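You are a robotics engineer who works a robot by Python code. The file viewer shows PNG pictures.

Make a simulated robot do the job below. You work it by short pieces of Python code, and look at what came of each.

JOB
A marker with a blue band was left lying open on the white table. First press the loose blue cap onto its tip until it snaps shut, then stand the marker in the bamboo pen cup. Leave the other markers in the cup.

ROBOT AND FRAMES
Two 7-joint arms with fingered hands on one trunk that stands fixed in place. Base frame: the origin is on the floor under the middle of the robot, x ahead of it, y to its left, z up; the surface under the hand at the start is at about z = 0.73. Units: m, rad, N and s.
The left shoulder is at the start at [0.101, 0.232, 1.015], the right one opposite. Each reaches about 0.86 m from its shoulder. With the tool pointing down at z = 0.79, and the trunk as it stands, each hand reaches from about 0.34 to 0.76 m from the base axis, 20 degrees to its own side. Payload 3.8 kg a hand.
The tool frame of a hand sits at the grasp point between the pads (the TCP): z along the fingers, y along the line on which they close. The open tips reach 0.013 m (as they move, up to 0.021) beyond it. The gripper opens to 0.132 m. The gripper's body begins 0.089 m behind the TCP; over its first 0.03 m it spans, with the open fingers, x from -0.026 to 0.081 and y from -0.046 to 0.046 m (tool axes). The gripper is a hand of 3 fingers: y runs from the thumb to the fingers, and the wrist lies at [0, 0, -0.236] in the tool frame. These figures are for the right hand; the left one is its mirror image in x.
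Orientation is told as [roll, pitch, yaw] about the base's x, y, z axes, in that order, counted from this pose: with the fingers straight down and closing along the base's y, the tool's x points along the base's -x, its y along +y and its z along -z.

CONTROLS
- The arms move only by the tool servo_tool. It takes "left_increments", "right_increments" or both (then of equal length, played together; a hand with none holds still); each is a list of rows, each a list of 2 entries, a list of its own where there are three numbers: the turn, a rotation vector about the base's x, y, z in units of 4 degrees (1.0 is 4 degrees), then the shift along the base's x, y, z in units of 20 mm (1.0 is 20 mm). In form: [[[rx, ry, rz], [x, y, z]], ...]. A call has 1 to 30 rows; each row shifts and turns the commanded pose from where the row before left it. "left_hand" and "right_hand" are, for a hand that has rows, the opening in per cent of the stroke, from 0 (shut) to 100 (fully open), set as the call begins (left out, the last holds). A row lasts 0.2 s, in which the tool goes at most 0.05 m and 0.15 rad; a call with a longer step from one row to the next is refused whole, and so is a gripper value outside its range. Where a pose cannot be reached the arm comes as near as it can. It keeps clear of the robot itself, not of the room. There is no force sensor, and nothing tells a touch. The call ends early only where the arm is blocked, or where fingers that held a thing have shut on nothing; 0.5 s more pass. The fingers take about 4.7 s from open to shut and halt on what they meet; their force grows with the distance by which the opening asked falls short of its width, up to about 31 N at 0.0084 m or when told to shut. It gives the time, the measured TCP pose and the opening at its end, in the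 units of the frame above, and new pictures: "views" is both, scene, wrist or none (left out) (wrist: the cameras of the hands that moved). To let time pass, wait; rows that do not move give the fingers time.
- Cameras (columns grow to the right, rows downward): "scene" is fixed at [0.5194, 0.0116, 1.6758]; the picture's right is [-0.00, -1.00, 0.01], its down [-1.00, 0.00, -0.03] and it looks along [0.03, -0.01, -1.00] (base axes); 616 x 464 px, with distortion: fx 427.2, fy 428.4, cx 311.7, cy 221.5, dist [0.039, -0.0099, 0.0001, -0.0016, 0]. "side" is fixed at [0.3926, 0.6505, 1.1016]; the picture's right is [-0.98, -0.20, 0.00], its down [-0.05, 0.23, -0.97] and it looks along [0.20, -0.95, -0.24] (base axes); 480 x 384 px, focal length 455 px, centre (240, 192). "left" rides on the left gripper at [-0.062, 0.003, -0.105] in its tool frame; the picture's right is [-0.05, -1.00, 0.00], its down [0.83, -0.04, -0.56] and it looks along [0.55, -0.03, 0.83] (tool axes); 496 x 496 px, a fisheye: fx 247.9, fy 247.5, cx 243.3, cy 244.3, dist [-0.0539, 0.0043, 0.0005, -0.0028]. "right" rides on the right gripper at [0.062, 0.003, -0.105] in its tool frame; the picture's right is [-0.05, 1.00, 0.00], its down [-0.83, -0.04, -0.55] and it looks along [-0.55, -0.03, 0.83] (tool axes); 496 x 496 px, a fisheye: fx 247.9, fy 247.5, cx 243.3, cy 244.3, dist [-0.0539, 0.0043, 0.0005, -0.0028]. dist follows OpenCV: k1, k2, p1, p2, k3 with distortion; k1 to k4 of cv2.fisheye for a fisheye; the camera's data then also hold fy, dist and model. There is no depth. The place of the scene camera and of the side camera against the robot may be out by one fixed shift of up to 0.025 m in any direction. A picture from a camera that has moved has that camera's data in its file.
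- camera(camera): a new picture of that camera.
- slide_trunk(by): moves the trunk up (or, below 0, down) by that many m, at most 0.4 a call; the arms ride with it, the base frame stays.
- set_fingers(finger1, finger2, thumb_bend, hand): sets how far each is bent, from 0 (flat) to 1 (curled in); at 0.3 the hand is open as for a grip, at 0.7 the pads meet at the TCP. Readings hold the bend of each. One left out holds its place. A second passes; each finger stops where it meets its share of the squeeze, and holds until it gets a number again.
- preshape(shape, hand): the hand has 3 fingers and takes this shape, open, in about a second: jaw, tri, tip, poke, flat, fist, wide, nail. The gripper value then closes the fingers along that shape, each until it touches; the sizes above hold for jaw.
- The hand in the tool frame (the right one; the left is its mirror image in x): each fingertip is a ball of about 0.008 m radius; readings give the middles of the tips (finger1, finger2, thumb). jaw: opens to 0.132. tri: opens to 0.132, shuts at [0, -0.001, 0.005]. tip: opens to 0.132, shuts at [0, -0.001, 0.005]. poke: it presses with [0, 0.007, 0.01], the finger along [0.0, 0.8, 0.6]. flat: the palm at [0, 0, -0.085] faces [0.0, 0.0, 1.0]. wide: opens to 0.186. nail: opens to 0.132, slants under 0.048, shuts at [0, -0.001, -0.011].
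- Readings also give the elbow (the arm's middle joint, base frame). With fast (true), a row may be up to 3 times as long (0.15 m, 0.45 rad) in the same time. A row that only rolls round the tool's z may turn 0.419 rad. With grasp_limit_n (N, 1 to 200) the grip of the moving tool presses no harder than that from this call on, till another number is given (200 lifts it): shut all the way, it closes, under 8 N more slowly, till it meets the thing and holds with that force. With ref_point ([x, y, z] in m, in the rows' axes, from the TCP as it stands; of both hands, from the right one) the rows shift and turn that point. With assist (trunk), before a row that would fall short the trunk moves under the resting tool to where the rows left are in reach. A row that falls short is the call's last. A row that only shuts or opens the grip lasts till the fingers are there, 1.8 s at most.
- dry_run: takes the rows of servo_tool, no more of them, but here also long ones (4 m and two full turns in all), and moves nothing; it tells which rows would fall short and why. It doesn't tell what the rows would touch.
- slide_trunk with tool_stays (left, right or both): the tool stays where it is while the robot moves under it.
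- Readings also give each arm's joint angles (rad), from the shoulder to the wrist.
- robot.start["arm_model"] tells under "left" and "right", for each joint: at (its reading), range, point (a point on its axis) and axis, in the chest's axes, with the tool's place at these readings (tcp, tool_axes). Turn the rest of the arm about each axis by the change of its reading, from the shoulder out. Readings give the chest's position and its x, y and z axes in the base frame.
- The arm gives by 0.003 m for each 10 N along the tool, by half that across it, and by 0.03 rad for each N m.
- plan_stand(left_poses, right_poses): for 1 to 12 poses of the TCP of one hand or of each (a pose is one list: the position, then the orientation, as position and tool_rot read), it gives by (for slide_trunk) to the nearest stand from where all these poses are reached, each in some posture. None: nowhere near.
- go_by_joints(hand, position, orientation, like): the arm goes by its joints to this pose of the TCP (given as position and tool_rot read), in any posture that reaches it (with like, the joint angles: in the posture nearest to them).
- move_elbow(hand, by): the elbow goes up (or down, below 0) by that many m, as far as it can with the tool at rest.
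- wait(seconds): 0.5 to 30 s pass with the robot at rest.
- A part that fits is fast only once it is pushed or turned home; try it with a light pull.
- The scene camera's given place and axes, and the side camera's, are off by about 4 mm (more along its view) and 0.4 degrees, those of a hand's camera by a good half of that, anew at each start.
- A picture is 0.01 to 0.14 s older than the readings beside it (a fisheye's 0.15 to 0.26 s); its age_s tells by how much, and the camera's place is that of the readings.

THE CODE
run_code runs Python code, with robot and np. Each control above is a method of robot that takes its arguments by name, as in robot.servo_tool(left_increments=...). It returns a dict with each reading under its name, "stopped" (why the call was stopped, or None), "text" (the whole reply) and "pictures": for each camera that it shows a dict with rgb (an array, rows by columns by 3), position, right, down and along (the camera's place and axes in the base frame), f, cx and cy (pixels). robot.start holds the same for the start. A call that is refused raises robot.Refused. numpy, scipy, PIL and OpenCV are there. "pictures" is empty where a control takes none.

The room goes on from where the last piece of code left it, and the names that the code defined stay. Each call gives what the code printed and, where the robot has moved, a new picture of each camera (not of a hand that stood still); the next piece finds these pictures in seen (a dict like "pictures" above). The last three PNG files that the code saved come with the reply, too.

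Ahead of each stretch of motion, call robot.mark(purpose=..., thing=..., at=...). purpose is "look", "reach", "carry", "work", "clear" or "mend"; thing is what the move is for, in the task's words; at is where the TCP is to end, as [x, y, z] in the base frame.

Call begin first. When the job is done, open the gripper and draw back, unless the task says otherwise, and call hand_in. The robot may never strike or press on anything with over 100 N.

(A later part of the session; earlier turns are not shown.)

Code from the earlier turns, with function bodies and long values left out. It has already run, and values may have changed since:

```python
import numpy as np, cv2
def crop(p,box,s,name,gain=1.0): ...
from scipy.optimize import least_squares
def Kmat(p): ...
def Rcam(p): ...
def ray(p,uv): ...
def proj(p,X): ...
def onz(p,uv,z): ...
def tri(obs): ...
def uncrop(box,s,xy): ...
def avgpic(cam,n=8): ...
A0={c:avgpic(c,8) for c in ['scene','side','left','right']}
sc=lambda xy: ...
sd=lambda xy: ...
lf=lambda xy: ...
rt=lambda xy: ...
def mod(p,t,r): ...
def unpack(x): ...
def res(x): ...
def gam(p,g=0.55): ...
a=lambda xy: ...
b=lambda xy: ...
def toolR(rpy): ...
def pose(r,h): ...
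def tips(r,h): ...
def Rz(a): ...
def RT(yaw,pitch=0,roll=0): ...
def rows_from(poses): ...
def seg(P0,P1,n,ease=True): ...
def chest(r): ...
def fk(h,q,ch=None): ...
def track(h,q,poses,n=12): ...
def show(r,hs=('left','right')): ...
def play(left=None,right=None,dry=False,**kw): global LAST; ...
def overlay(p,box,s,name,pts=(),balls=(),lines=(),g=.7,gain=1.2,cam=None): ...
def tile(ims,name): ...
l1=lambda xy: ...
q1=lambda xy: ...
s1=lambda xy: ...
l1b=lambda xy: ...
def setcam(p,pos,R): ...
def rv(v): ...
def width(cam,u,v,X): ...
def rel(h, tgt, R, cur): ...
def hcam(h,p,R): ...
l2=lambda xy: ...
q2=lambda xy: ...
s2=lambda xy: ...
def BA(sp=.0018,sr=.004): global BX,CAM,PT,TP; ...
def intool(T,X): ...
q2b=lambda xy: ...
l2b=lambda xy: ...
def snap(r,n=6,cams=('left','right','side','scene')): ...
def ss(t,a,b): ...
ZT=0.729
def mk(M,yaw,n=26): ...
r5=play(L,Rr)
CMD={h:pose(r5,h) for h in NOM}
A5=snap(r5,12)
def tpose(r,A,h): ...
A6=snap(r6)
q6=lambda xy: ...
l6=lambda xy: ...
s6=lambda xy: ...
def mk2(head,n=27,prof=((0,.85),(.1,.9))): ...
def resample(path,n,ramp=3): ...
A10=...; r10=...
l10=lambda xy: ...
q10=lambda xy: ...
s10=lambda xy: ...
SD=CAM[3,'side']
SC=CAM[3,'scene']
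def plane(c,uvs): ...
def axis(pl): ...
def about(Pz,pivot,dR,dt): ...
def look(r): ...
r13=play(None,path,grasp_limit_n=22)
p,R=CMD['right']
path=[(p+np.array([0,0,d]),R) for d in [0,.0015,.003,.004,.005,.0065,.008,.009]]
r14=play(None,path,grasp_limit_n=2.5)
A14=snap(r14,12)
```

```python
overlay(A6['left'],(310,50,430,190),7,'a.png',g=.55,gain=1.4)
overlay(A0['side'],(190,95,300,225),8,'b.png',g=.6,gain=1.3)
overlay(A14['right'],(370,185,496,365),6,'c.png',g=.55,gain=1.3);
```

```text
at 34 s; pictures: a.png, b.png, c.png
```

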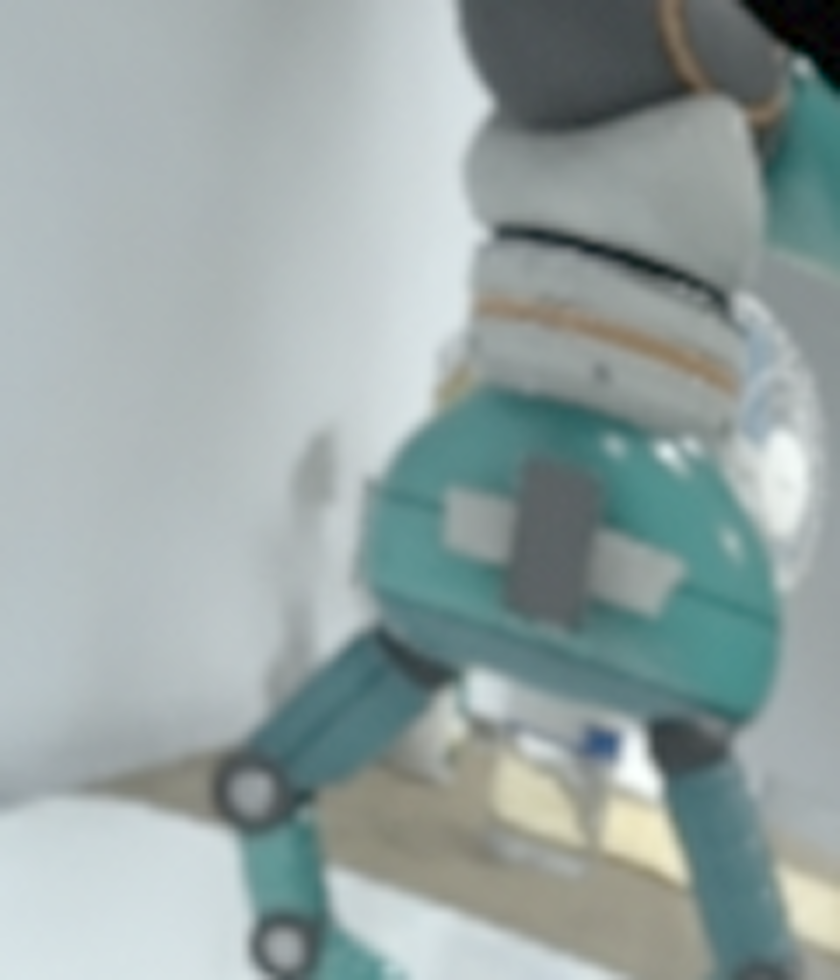

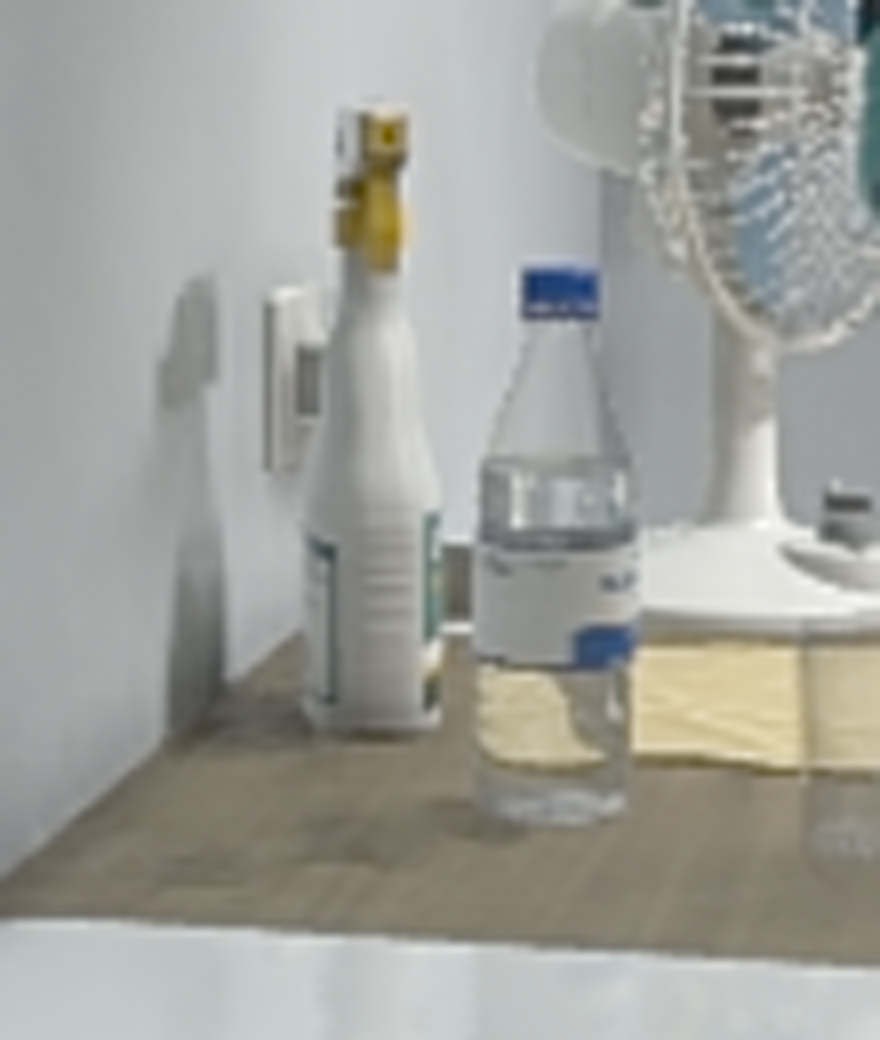

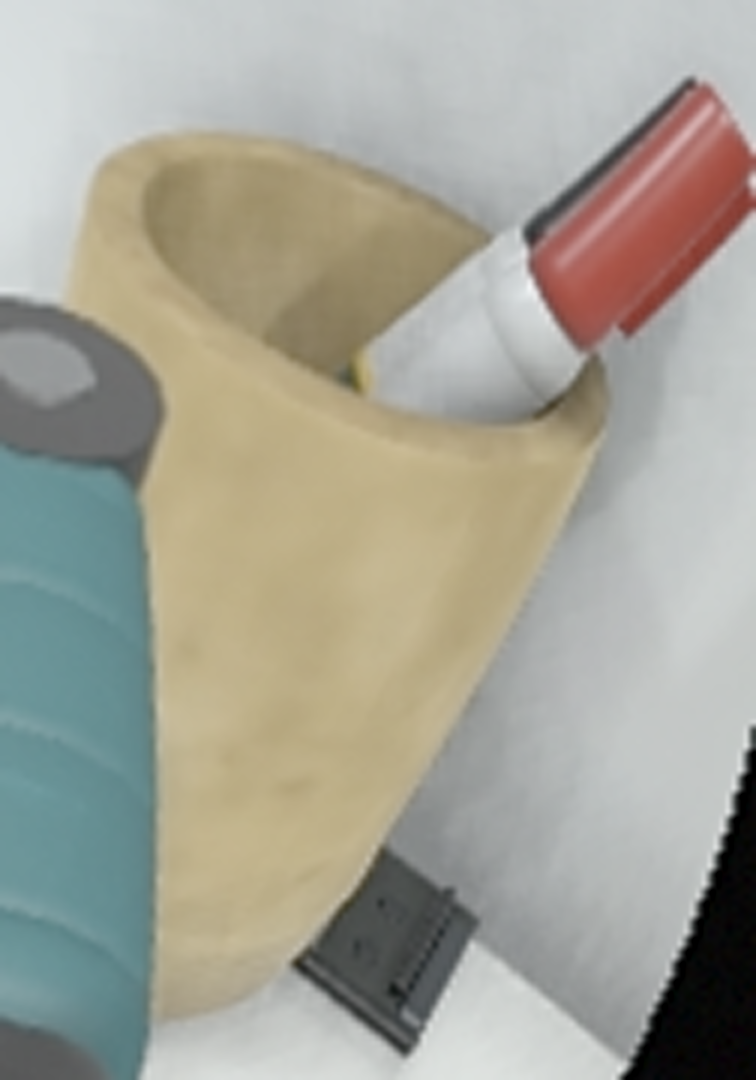

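```python
cl14=hcam('left',*tpose(r14,A14,'left'));cr10=hcam('right',*tpose(r10,A10,'right'));cr5=hcam('right',*tpose(r5,A5,'right'));cr14=hcam('right',*tpose(r14,A14,'right'))
a=lambda xy:uncrop((285,78),14,xy); b=lambda xy:uncrop((65,190),9,xy); c_=lambda xy:uncrop((115,80),8,xy); d_=lambda xy:uncrop((380,230),7,xy); e_=lambda xy:uncrop((35,180),8,xy)
Q={}
for k,o in {'rtop':[(SC,a((825,335))),(SD,b((460,76))),(cl14,c_((688,128))),(cr10,d_((662,190))),(cr5,e_((97,627)))],
 'rmouth':[(SC,a((680,440))),(SD,b((455,247))),(cl14,c_((617,343))),(cr10,d_((446,362))),(cr5,e_((312,560)))],
 'ktop':[(SC,a((800,210))),(SD,b((377,90))),(cl14,c_((592,155))),(cr10,d_((653,150))),(cr5,e_((77,660)))],
 'kmouth':[(SC,a((655,322))),(SD,b((364,258))),(cl14,c_((516,355)))]}.items():
    Q[k],e=tri(o);print(k,Q[k],e)
print('wall',tri([(CAM[3,'left'],uncrop((310,50),7,(371,482))),(SD,uncrop((190,95),8,(268,298)))]),tri([(CAM[3,'left'],uncrop((310,50),7,(316,470))),(SD,uncrop((190,95),8,(192,350)))]))
for nm,u in [('k',(520,405)),('r',(560,535))]:
    o,d=ray(SC,a(u));t=np.linspace(.8,.9,1000);X_=o+t[:,None]*d;X_=X_[X_[:,2]<.845];Q[nm+'ring']=X_[np.argmin(abs(np.linalg.norm(X_-Q[nm+'mouth'],axis=1)-.0327))]
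    u_=Q[nm+'top']-Q[nm+'ring'];print(np.linalg.norm(u_));u_/=np.linalg.norm(u_);Q[nm+'butt']=Q[nm+'top']-0.140*u_;print(nm,Q[nm+'ring'],Q[nm+'butt'])
print('rim',tri([(SC,a((460,425))),(SD,b((360,365))),(cl14,c_((412,468)))]))
def circ(c,r_,z): t=np.linspace(0,2*np.pi,60);return np.c_[c[0]+r_*np.cos(t),c[1]+r_*np.sin(t),np.full(60,z)]
cc=tri([(SC,a((460,425))),(SD,b((360,365))),(cl14,c_((412,468)))])[0]
LN=[circ(cc,.035,cc[2]),circ(cc,.0425,cc[2]),circ(cc,.0425,ZT),np.linspace(Q['rtop'],Q['rbutt'],10),np.linspace(Q['ktop'],Q['kbutt'],10)]
overlay(A0['scene'],(285,78,357,150),12,'a.png',g=.55,gain=1.3,lines=LN,cam=SC)
overlay(A14['right'],(370,185,496,365),5,'b.png',g=.55,gain=1.3,lines=LN,cam=cr14)
overlay(A14['left'],(115,80,225,215),7,'c.png',g=.6,gain=1.3,lines=LN,cam=cl14);
```

```text
rtop [ 0.7684 -0.0603  0.8838] [array([-0. , -0.3]), array([ 0.2, -0.1]), array([-0.7, -0.5]), array([1.1, 0.2]), array([ 1.3, -0.7])]
rmouth [ 0.7629 -0.0437  0.8531] [array([0.3, 0.1]), array([0.4, 0.7]), array([-1.1, -0.8]), array([ 1.7, -0.3]), array([1., 0.])]
ktop [ 0.7855 -0.058   0.8801] [array([ 0.3, -0.1]), array([-0.2,  0.2]), array([ 0. , -0.4]), array([1.1, 0.4]), array([1.3, 0.7])]
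kmouth [ 0.7801 -0.0403  0.851 ] [array([ 0.2, -0.2]), array([0.4, 0.6]), array([-0.4, -0.8])]
wall (array([ 0.8283, -1.0758,  0.8831]), [array([-0.1, -0.1]), array([0.2, 0. ])]) (array([ 0.8188, -0.8928,  0.8814]), [array([0.2, 0.1]), array([-0.3, -0. ])])
0.06717181854143241
k [ 0.7764 -0.0225  0.8238] [0.7665 0.0161 0.7628]
0.06800438930139738
r [ 0.7579 -0.0281  0.8249] [0.7467 0.006  0.7624]
rim (array([ 0.7687, -0.0145,  0.8391]), [array([0.4, 0.2]), array([0.1, 0.5]), array([-0.9, -0.8])])
at 34 s; pictures: a.png, b.png, c.png
```

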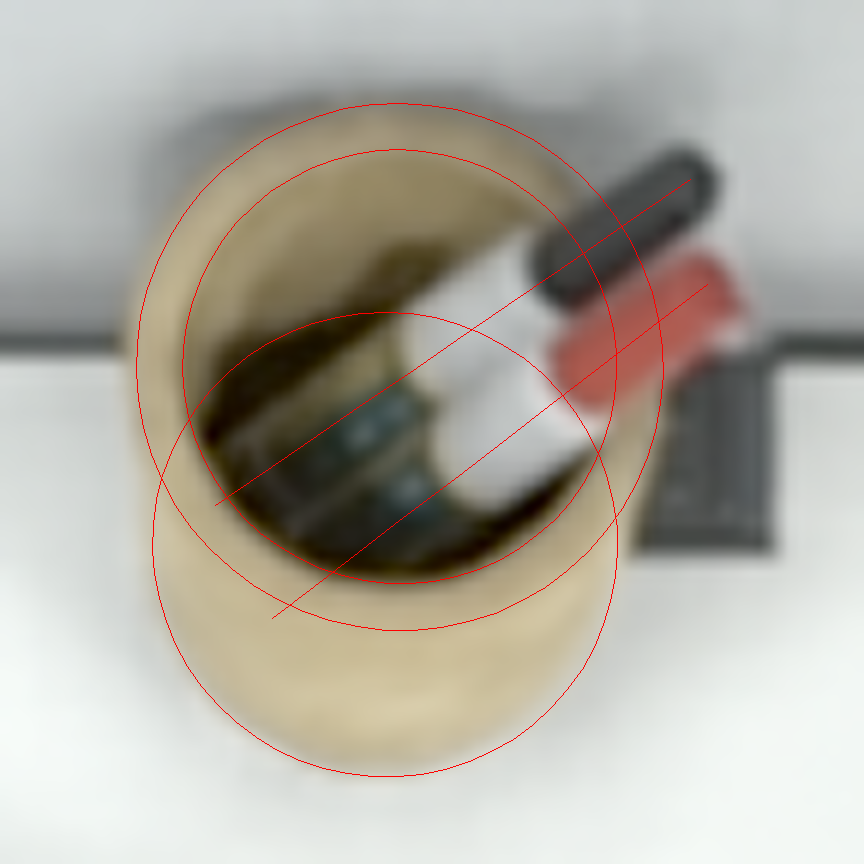

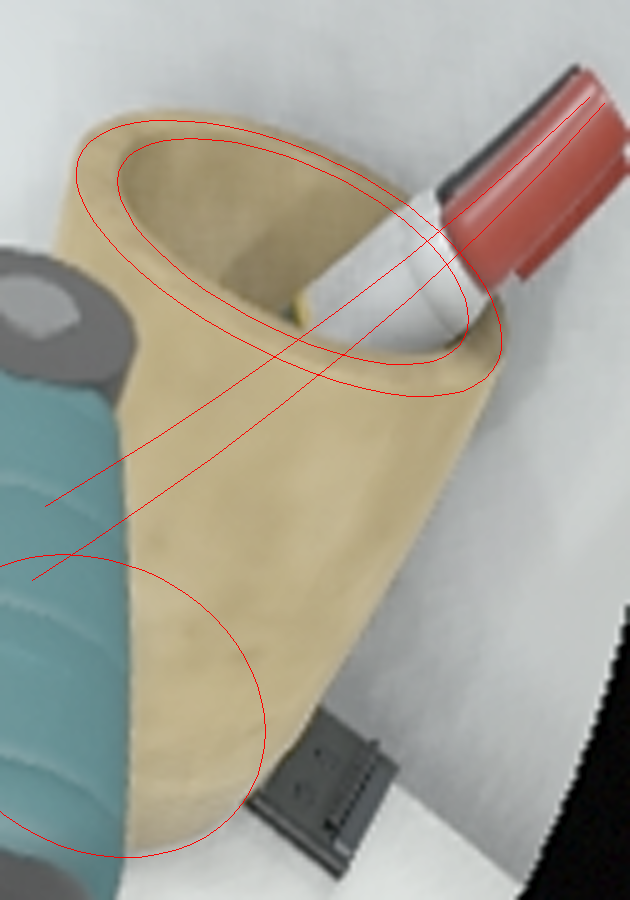

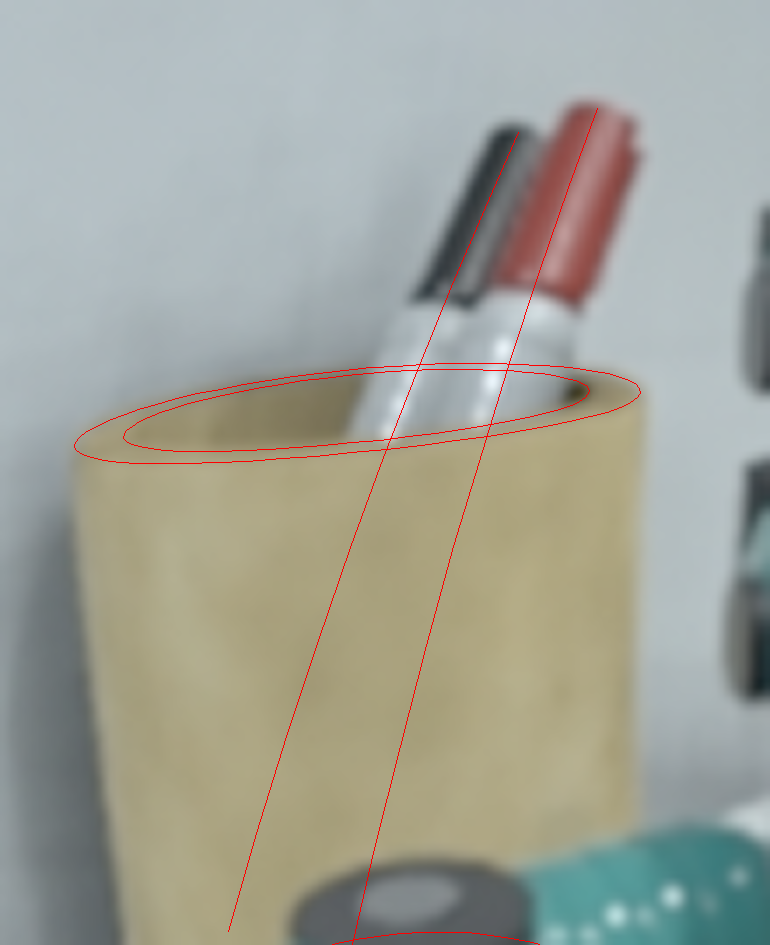

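```python
p,R=CMD['right']
p1=p-[0,0,.003]
path=[(p,R),(p-[0,0,.002],R),(p1,R),(p1,R)]+seg((p1,R),(p1-R[:,2]*0.17+[0,-.02,.06],R),9)
t_=robot.dry_run(right_increments=rows_from(path))['text'].split('\n')[0];print(t_)
if t_.startswith('every'):
    robot.mark(purpose='clear',thing='blue cap, now shut on the marker',at=path[-1][0].tolist())
    r15=play(None,path,right_hand=30)
    A15=snap(r15,10)
    overlay(A15['left'],(180,90,320,345),4,'a.png',g=.6,gain=1.3)
    overlay(A15['scene'],(225,160,315,240),11,'b.png',g=.6,gain=1.3)
    overlay(A15['side'],(80,190,225,330),7,'c.png');
```

```text
every row is in reach
right err [ 0.0015  0.0009 -0.0007] [ 0.0008 -0.002   0.0003]
t 37.0 stopped None chest [0.0539, 0.0, 1.0025]
left [0.6153, 0.0439, 0.8123] [-1.218, -1.567, 0.348] w 0.013 bend [0.67, 0.67, 0.66] 
   tips [[-0.0125, 0.0141, 0.0053], [0.0118, 0.0143, 0.0048], [0.0008, -0.0142, 0.0037]] 
   q [1.031, 0.951, -0.66, 1.887, -2.878, 0.079, -0.85] elb [0.265, 0.4453, 0.8129]
right [0.5379, -0.1181, 0.9091] [2.471, 1.544, 0.342] w 0.0362 bend [0.62, 0.62, 0.44] 
   tips [[0.0124, 0.0277, -0.0102], [-0.0115, 0.0279, -0.0102], [0.0001, -0.0292, -0.0114]] 
   q [0.972, 1.492, -0.613, 2.169, -2.265, -0.178, -1.117] elb [0.2133, -0.5398, 0.9495]
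at 37 s; pictures: scene, right, left, side, a.png, b.png, c.png
```

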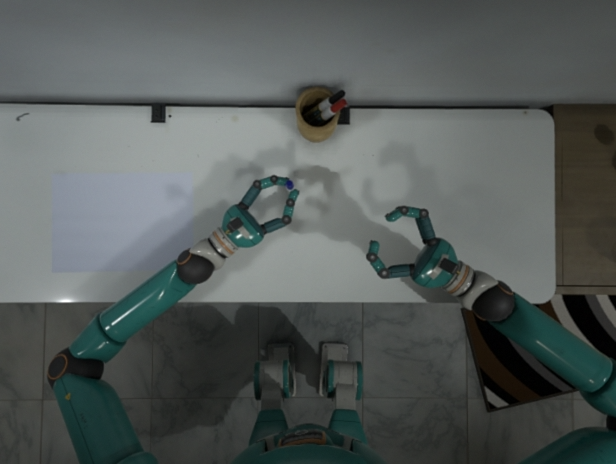

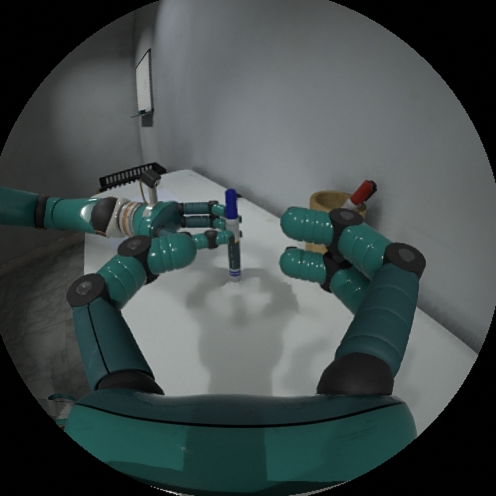

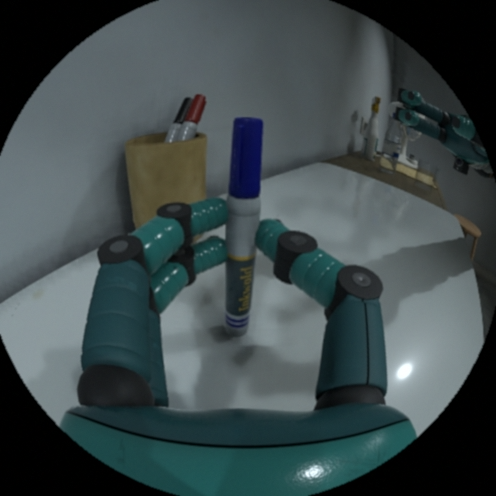

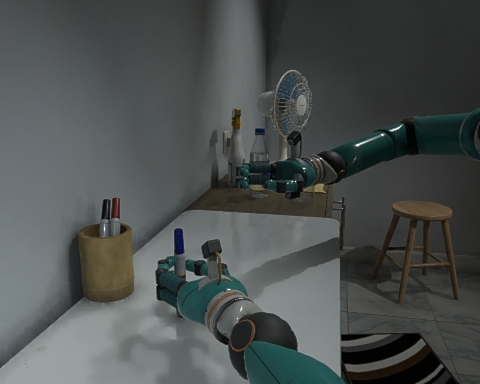

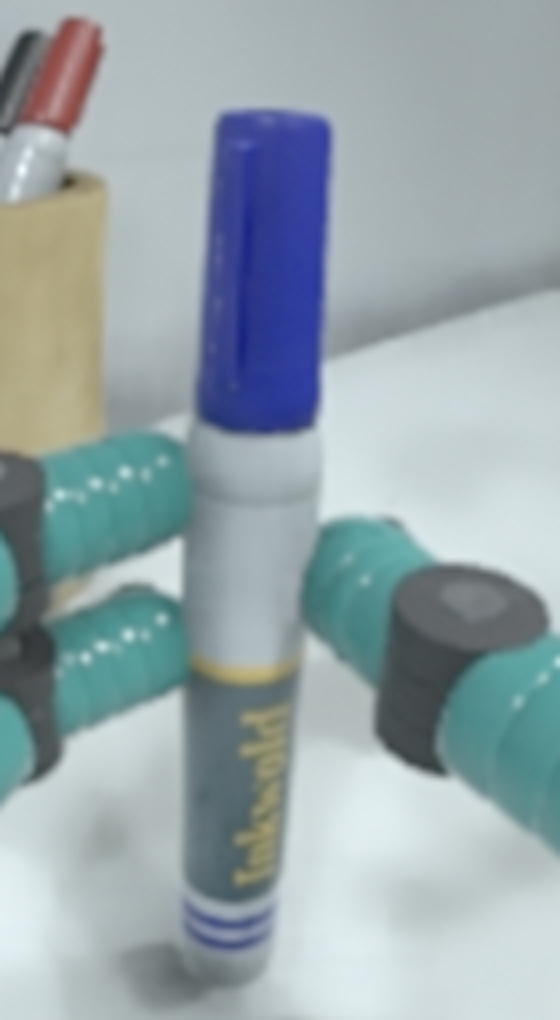

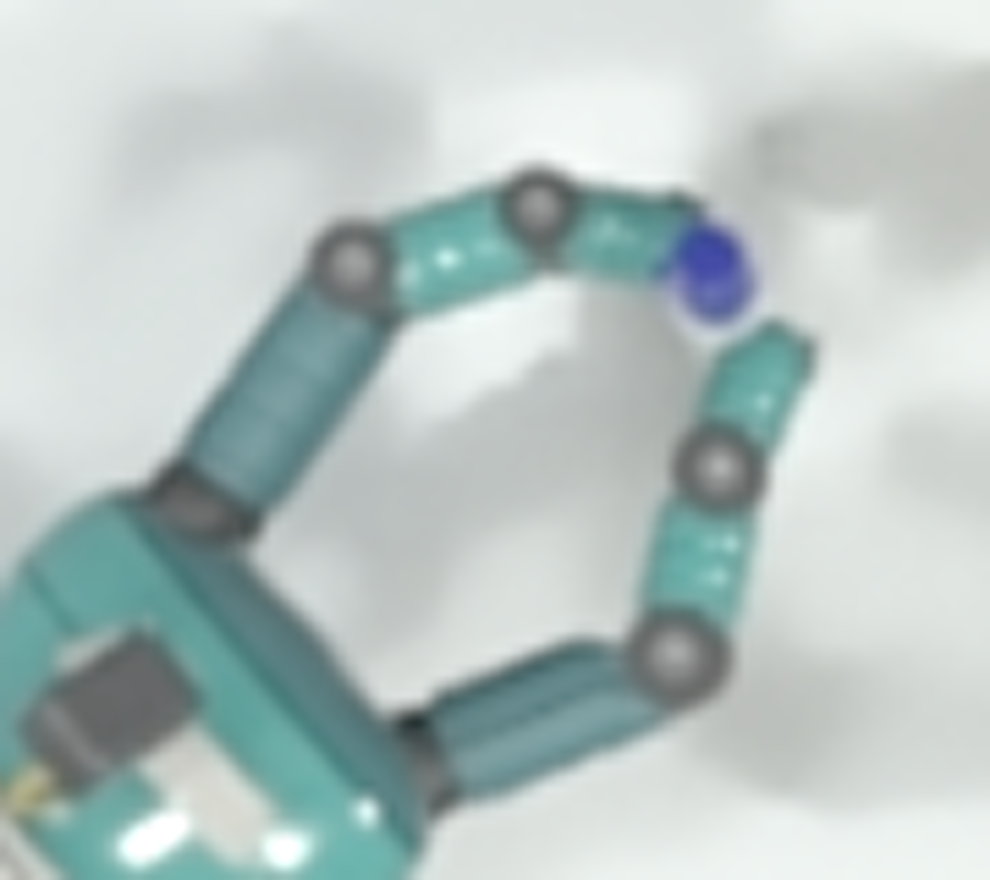

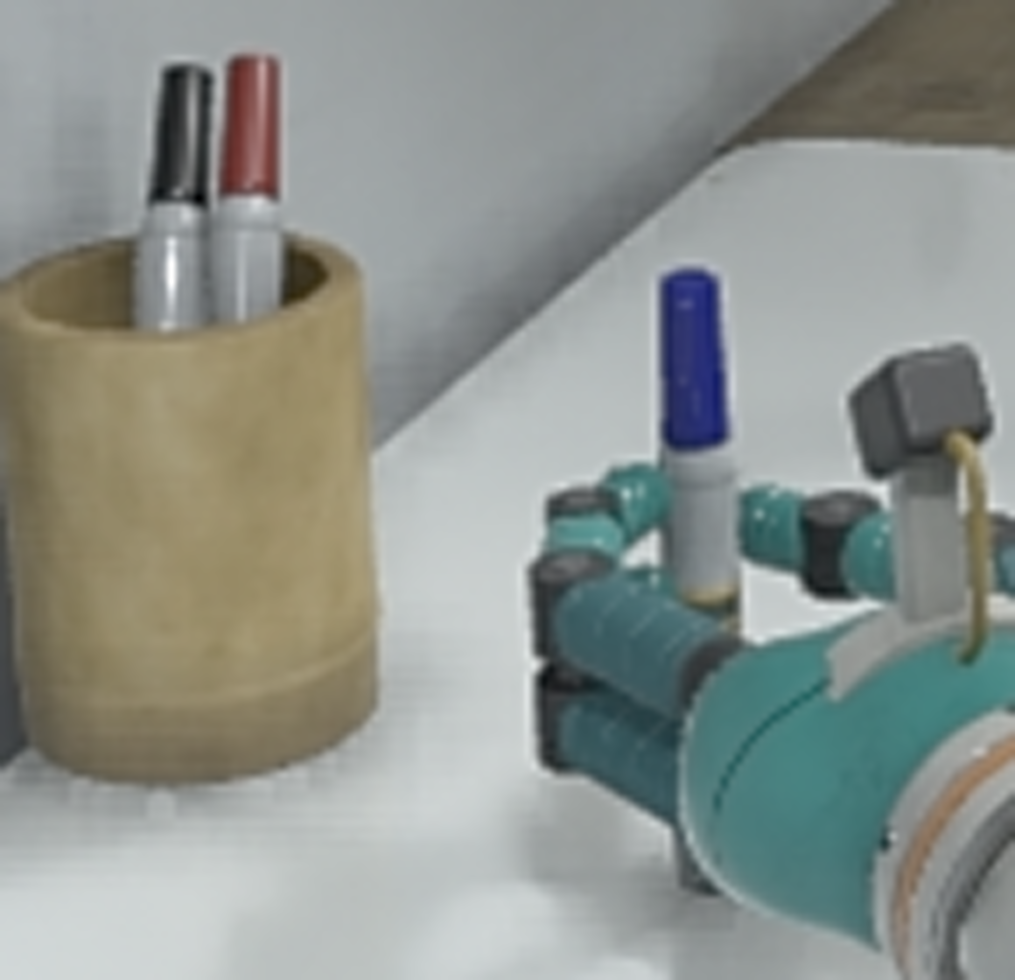

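```python
T15=tpose(r15,A15,'left');cl=hcam('left',*T15);cr=hcam('right',*tpose(r15,A15,'right'))
f_=lambda xy:uncrop((180,90),4,xy); g_=lambda xy:uncrop((225,160),11,xy); h_=lambda xy:uncrop((80,190),7,xy)
overlay(A15['right'],(200,180,270,290),9,'a.png',g=.6,gain=1.3)
top,e=tri([(cl,f_((274,119))),(SD,h_((689,277))),(cr,(230.3,191))]);print(intool(T15,top),e)
band,e=tri([(cl,f_((229,908))),(cr,(235.2,271))]);print(intool(T15,band),e)
J={k:intool(T15,onz(SC,g_(u),T15[0][2]+dz)) for k,u,dz in [('fd',(537,207),.021),('fp',(352,263),.022),('td',(718,467),.01),('tp',(678,657),.011)]};print(J)
def segd(P_,a0,a1):
    u=a1-a0;t=np.clip((P_-a0)@u/(u@u),0,1);return np.linalg.norm(P_-a0-t[:,None]*u,axis=1)
for head in [-25,-32,-38,-45,-52]:
    R=RT(head,-90);p=np.array([0.792,-0.008,0.866])-R@[0,0,0.005];o=[]
    for op in (0,0.005):
        th=np.vstack([np.linspace([0,-.0142-op,.0037],[0,J['td'][1]-op*.9,J['td'][2]],8),np.linspace([0,J['td'][1]-op*.9,J['td'][2]],[0,J['tp'][1]-op*.6,J['tp'][2]],8)])@R.T+p
        fg=np.array([[0,.0142+op,.005],[0,J['fd'][1]+op*.9,J['fd'][2]],[0,J['fp'][1]+op*.6,J['fp'][2]]])@R.T+p
        o+=[min(segd(th,Q[n_+'top'],Q[n_+'butt']).min() for n_ in 'rk')-.0075-.0105,fg[:,0].max()+.009]
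    print(head,np.array(o))
```

```text
[-0.0569 -0.0003  0.0072] [array([-0.2,  0.5]), array([0.3, 0.1]), array([ 0.2, -0.4])]
[0.0688 0.0001 0.0059] [array([-0.4, -0.5]), array([-0.2,  0.2])]
{'fd': array([-0.0211,  0.0313, -0.0094]), 'fp': array([-0.0221,  0.0444, -0.0407]), 'td': array([-0.0099, -0.0233, -0.0141]), 'tp': array([-0.0108, -0.0448, -0.0413])}
-25 [0.0062 0.807  0.0025 0.8091]
-32 [0.0072 0.8085 0.0036 0.8112]
-38 [0.008  0.8097 0.0047 0.8128]
-45 [0.009  0.813  0.0063 0.8161]
-52 [0.0102 0.8168 0.0081 0.8204]
at 37 s; pictures: a.png
```

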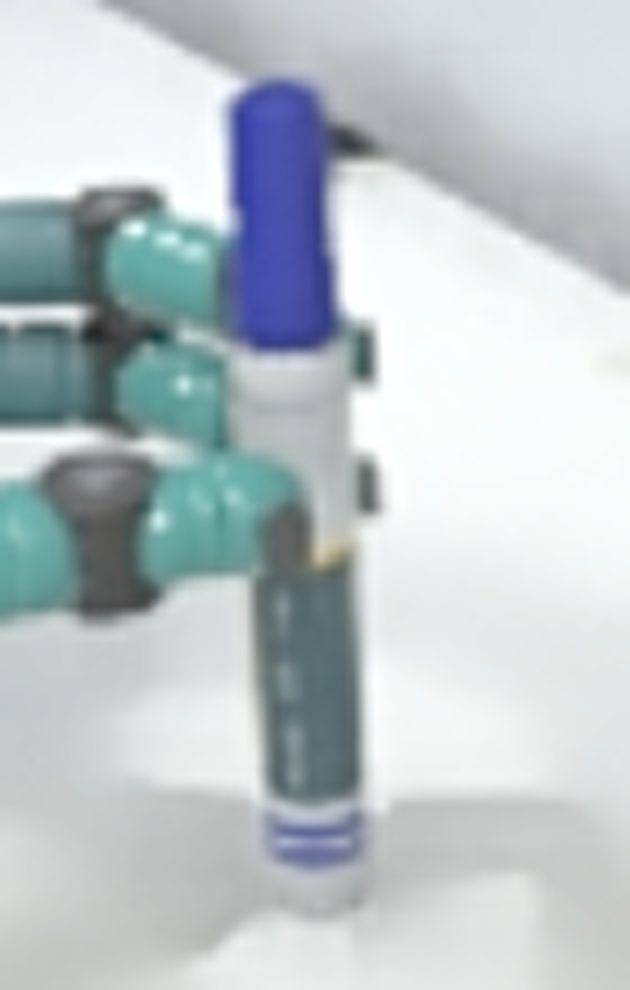

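```python
p0,R0_=CMD['left'];Rf=RT(-40,-90)
pf=np.array([0.7905,-0.008,0.844])-Rf@np.array([0.083,0,0.006])
n=18;path=[]
for t in np.linspace(0,1,n+1):
    p=p0+(pf-p0)*ss(t,.12,.9);p[2]=p0[2]+(pf[2]+0.018-p0[2])*ss(t,0,.52)-0.018*ss(t,.72,1)
    path.append((p,RT(-50+10*ss(t,.1,.85),-90)))
print([np.round(p+R@[.083,0,.006],3).tolist() for p,R in path[6:]])
t_=robot.dry_run(left_increments=rows_from(path+[(pf-[0,0,.066],Rf)]))['text'].split('\n')[0];print(t_)
if t_.startswith('every'):
    robot.mark(purpose='carry',thing='closed marker with the blue band, to the bamboo pen cup',at=(pf-[0,0,.062]).tolist())
    r16=play(path)
    A16=snap(r16,10)
    overlay(A16['left'],(160,230,340,400),6,'a.png',g=.55,gain=1.3)
    overlay(A16['scene'],(275,60,365,150),11,'b.png',g=.55,gain=1.3)
    overlay(A16['side'],(50,130,165,310),6,'c.png');
```

```text
[[0.657, 0.029, 0.82], [0.671, 0.025, 0.837], [0.687, 0.02, 0.851], [0.703, 0.016, 0.86], [0.719, 0.012, 0.862], [0.735, 0.007, 0.862], [0.75, 0.003, 0.862], [0.763, -0.0, 0.862], [0.775, -0.004, 0.859], [0.784, -0.006, 0.855], [0.79, -0.008, 0.851], [0.79, -0.008, 0.846], [0.79, -0.008, 0.844]]
every row is in reach
left err [-0.003   0.0018 -0.0019] [-0.0012 -0.0013  0.0001]
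t 41.1 stopped None chest [0.0539, 0.0, 1.0025]
left [0.7829, -0.0023, 0.9251] [-3.092, -1.569, 2.394] w 0.013 bend [0.67, 0.67, 0.66] 
   tips [[-0.0125, 0.0141, 0.0053], [0.0118, 0.0143, 0.0048], [0.0008, -0.0142, 0.0037]] 
   q [1.532, 0.709, -0.689, 1.379, -2.475, 0.25, -1.187] elb [0.3795, 0.3415, 0.8701]
right [0.5381, -0.1178, 0.909] [2.485, 1.542, 0.355] w 0.0362 bend [0.62, 0.62, 0.44] 
   tips [[0.0124, 0.0277, -0.0102], [-0.0115, 0.0279, -0.0102], [0.0001, -0.0292, -0.0114]] 
   q [0.974, 1.492, -0.614, 2.169, -2.265, -0.178, -1.117] elb [0.2133, -0.5398, 0.9495]
at 41 s; pictures: scene, left, side, a.png, b.png, c.png
```

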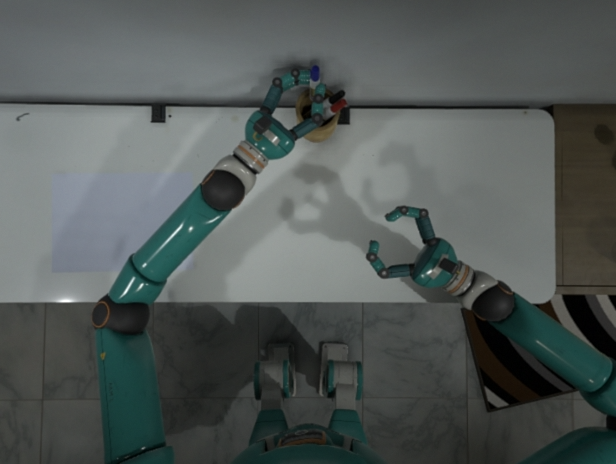

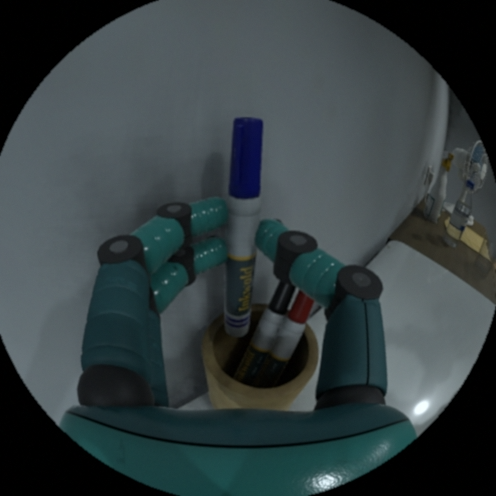

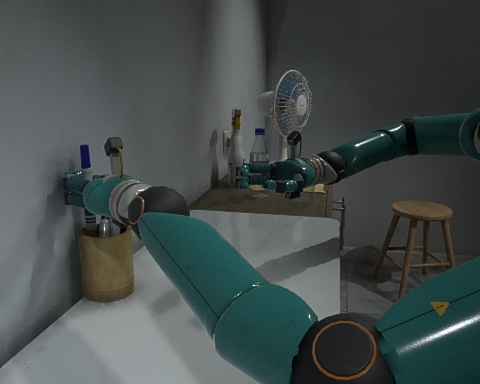

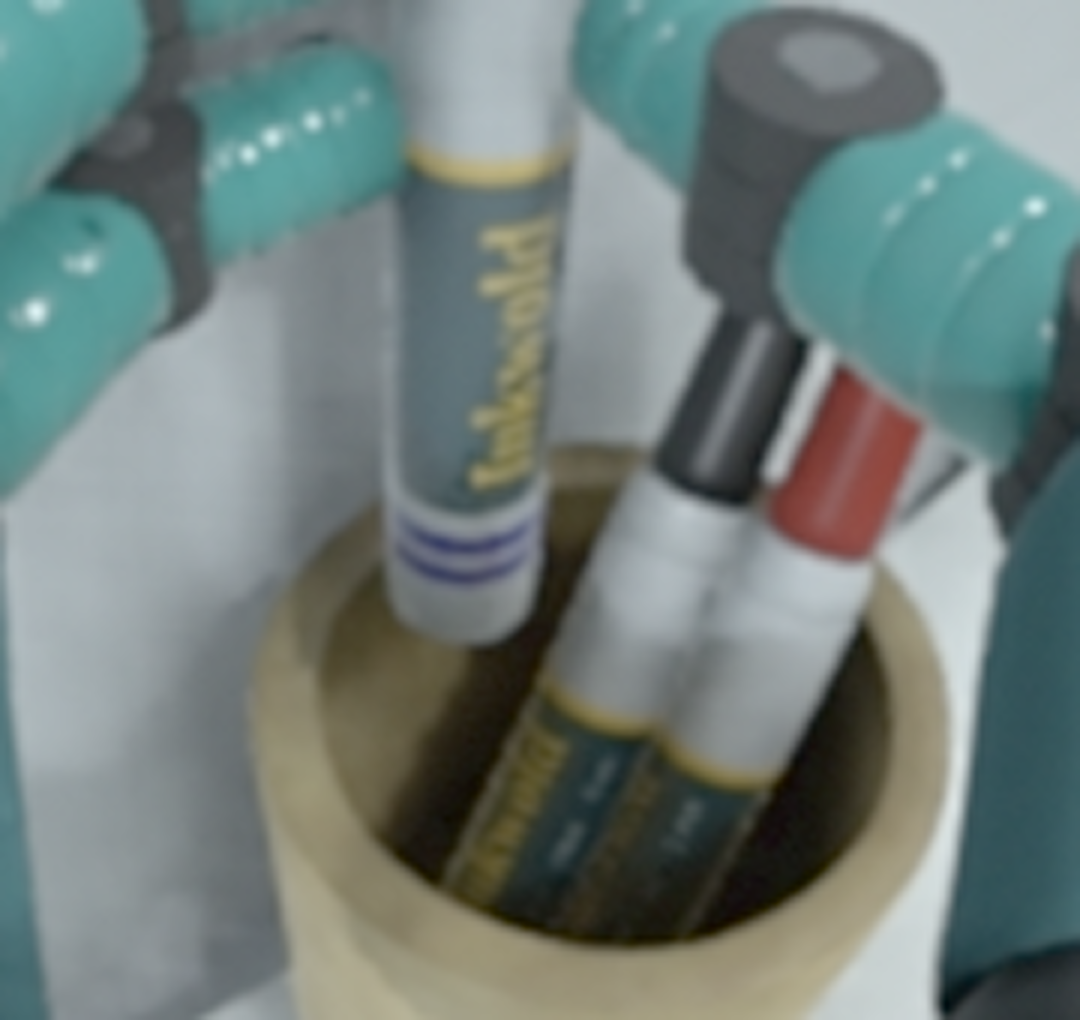

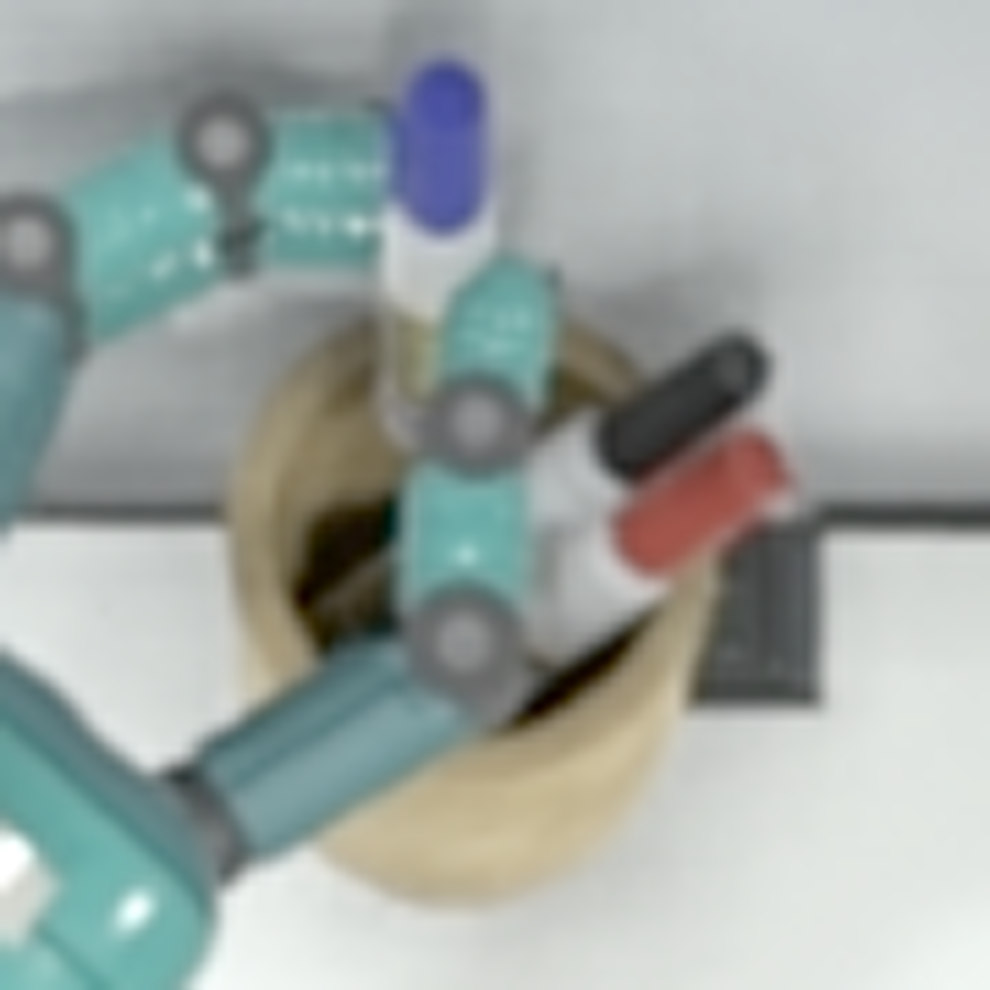

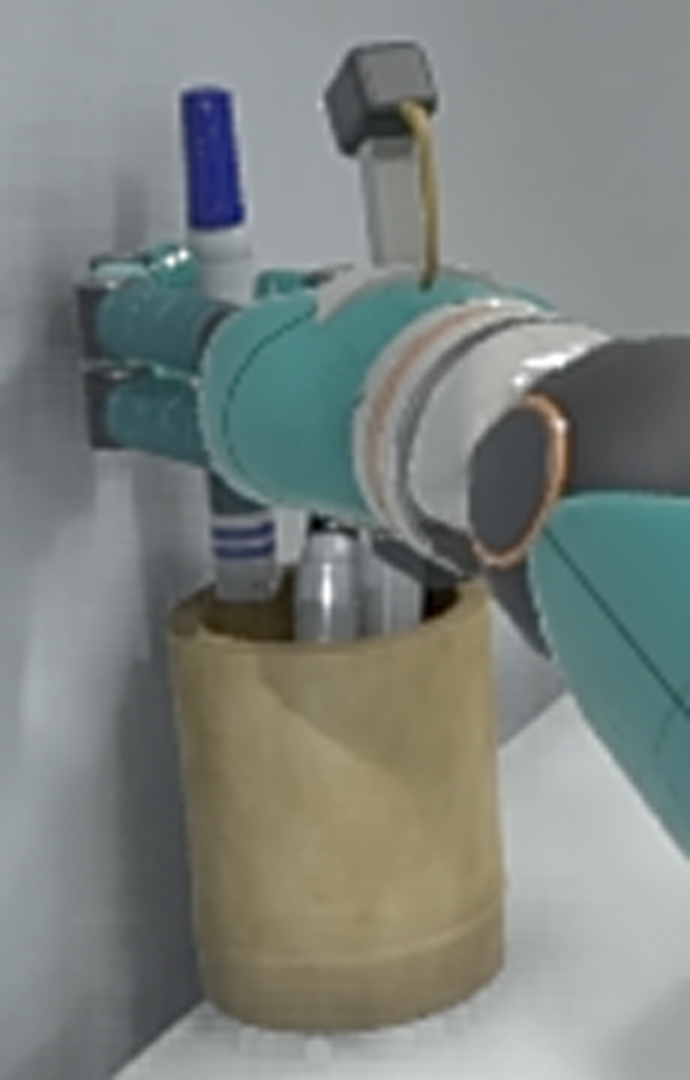

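```python
f_=lambda xy:uncrop((160,230),6,xy); g_=lambda xy:uncrop((275,60),11,xy); h_=lambda xy:uncrop((50,130),6,xy)
T16=tpose(r16,A16,'left')
print('top',tri([(SC,g_((447,96))),(SD,h_((207,93)))]),T16[0]+T16[1]@[-.057,0,.007])
rim=[(320,690),(345,790),(440,890),(630,950),(800,895),(890,740),(865,625),(590,485),(350,580)]
def rs(x):
    T=(T16[0]+x,T16[1]);c=hcam('left',*T)
    o=[(np.linalg.norm(onz(c,f_(u),cc[2])[:2]-cc[:2])-0.0345)/.0007 for u in rim]
    o+=list((proj(c,Q['kmouth'])-f_((705,468)))/1.)+list((proj(c,Q['rmouth'])-f_((824,520)))/1.)
    o+=list((proj(SD,T[0]+T[1]@[.083,0,.006])-h_((247,594)))/.6)+list((proj(SD,T[0]+T[1]@[-.057,0,.007])-h_((207,93)))/.6)+list((proj(SC,T[0]+T[1]@[-.057,0,.007])-g_((447,96)))/.6)
    return np.array(o)
s=least_squares(rs,np.zeros(3),x_scale=1e-3);print(s.x,s.fun)
Tt=(T16[0]+s.x,T16[1]);butt=Tt[0]+Tt[1]@[.083,0,.006];c=hcam('left',*Tt)
print('butt',butt,tri([(c,f_((463,590))),(SD,h_((247,594)))]),np.linalg.norm(butt[:2]-cc[:2]))
kr,e=tri([(c,f_((603,682))),(SC,a((528,405)))]);print('kring',kr,e)
def cyl(a0,a1,r_,cam):
    u=a1-a0;n_=np.cross(u,a0-cam['position']);n_/=np.linalg.norm(n_);return [np.linspace(a0+k*r_*n_,a1+k*r_*n_,12) for k in(-1,1)]
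LN=[circ(cc,.0345,cc[2])]+cyl(Q['ktop'],Q['kbutt'],.0083,c)+[circ([.792,-.008],.0083,z) for z in(.81,)]
overlay(A16['left'],(160,230,340,400),6,'a.png',g=.5,gain=1.3,lines=LN,cam=c);
```

```text
top (array([ 0.7891, -0.007 ,  0.9833]), [array([0.1, 0.3]), array([-0.3, -0.1])]) [ 0.7886 -0.0069  0.9826]
[ 0.0022 -0.0021 -0.0002] [ 0.1941 -0.0903 -0.0936  1.8349  1.8487  0.7382  0.4279 -1.1145  1.8924
  0.2452  1.1552  0.5197  1.5015  0.2566  0.7904 -0.9398  0.4918  2.3288
 -0.9704]
butt [ 0.7902 -0.0085  0.8424] (array([ 0.7899, -0.0084,  0.8432]), [array([-0.6, -0.3]), array([0.3, 0.1])]) 0.022374901342222284
kring [ 0.777  -0.0236  0.822 ] [array([0.1, 0.1]), array([-0., -0.])]
at 41 s; pictures: a.png
```

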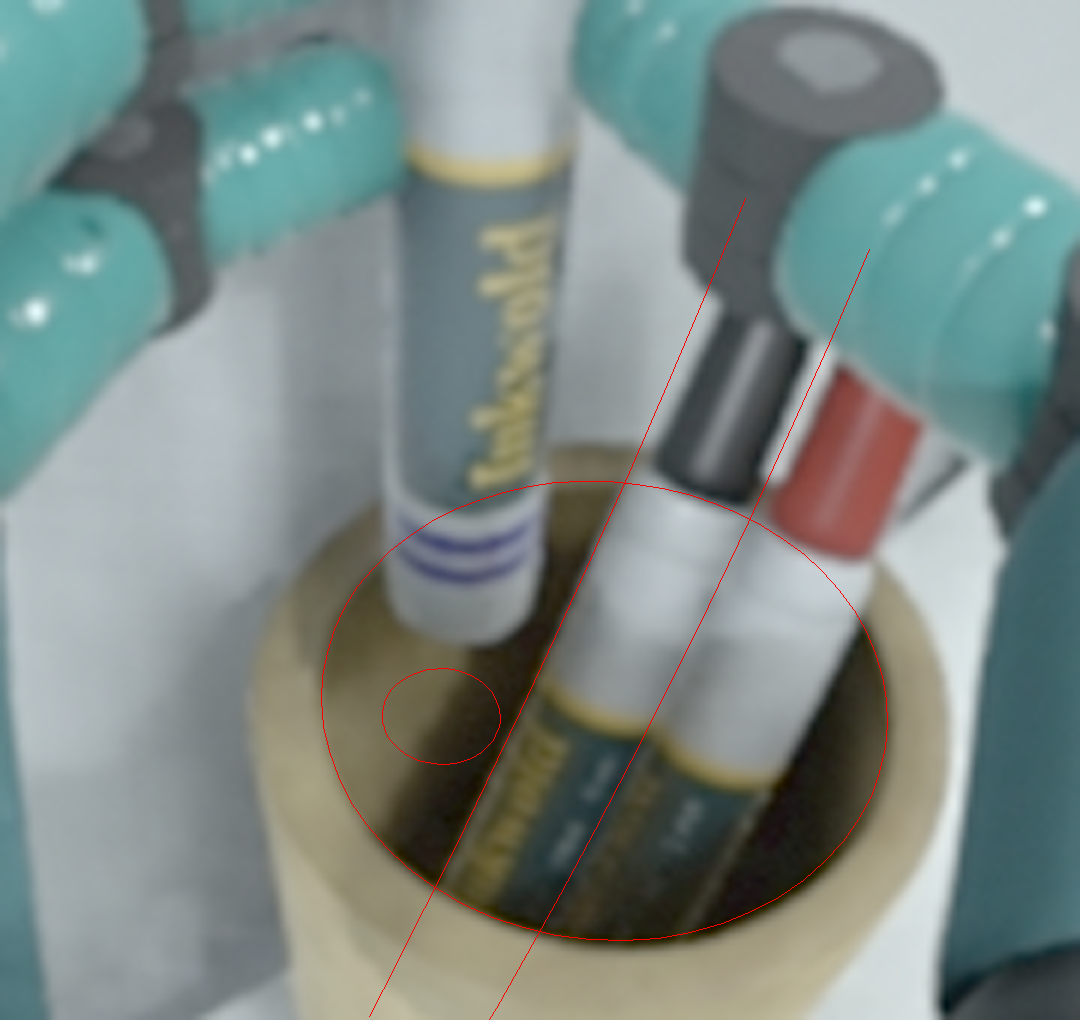

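```python
p,R=CMD['left']
path=[(p+np.array([.0014,.0015,0])*ss(t,0,.6)-np.array([0,0,.044])*ss(t,0,1),R) for t in np.linspace(0,1,8)]
r17=play(path)
def look2(r):
    A=snap(r,8)
    overlay(A['left'],(130,170,370,400),4,'a.png',g=.5,gain=1.3)
    overlay(A['scene'],(275,60,365,150),11,'b.png',g=.55,gain=1.3,lines=[circ(cc,.0425,cc[2])],cam=SC,pts=[Q['ktop'],Q['rtop']])
    overlay(A['side'],(50,150,165,310),6,'c.png',lines=[circ(cc,.0425,cc[2]),circ(cc,.0425,ZT)],cam=SD);return A
A17=look2(r17)
```

```text
left err [-0.0019 -0.0001 -0.0015] [-0.0014 -0.0012 -0.0019]
t 42.8 stopped None chest [0.054, 0.0, 1.0025]
left [0.7854, -0.0027, 0.8815] [-2.966, -1.569, 2.266] w 0.0129 bend [0.67, 0.67, 0.66] 
   tips [[-0.0125, 0.0141, 0.0053], [0.0123, 0.014, 0.0051], [0.0008, -0.0142, 0.0037]] 
   q [1.482, 0.674, -0.707, 1.321, -2.492, 0.162, -1.216] elb [0.3721, 0.3345, 0.8494]
right [0.5381, -0.1178, 0.909] [2.489, 1.544, 0.361] w 0.0362 bend [0.62, 0.62, 0.44] 
   tips [[0.0124, 0.0277, -0.0102], [-0.0115, 0.0279, -0.0102], [0.0001, -0.0292, -0.0114]] 
   q [0.974, 1.492, -0.613, 2.169, -2.265, -0.178, -1.117] elb [0.2133, -0.5398, 0.9495]
at 43 s; pictures: scene, left, side, a.png, b.png, c.png
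```

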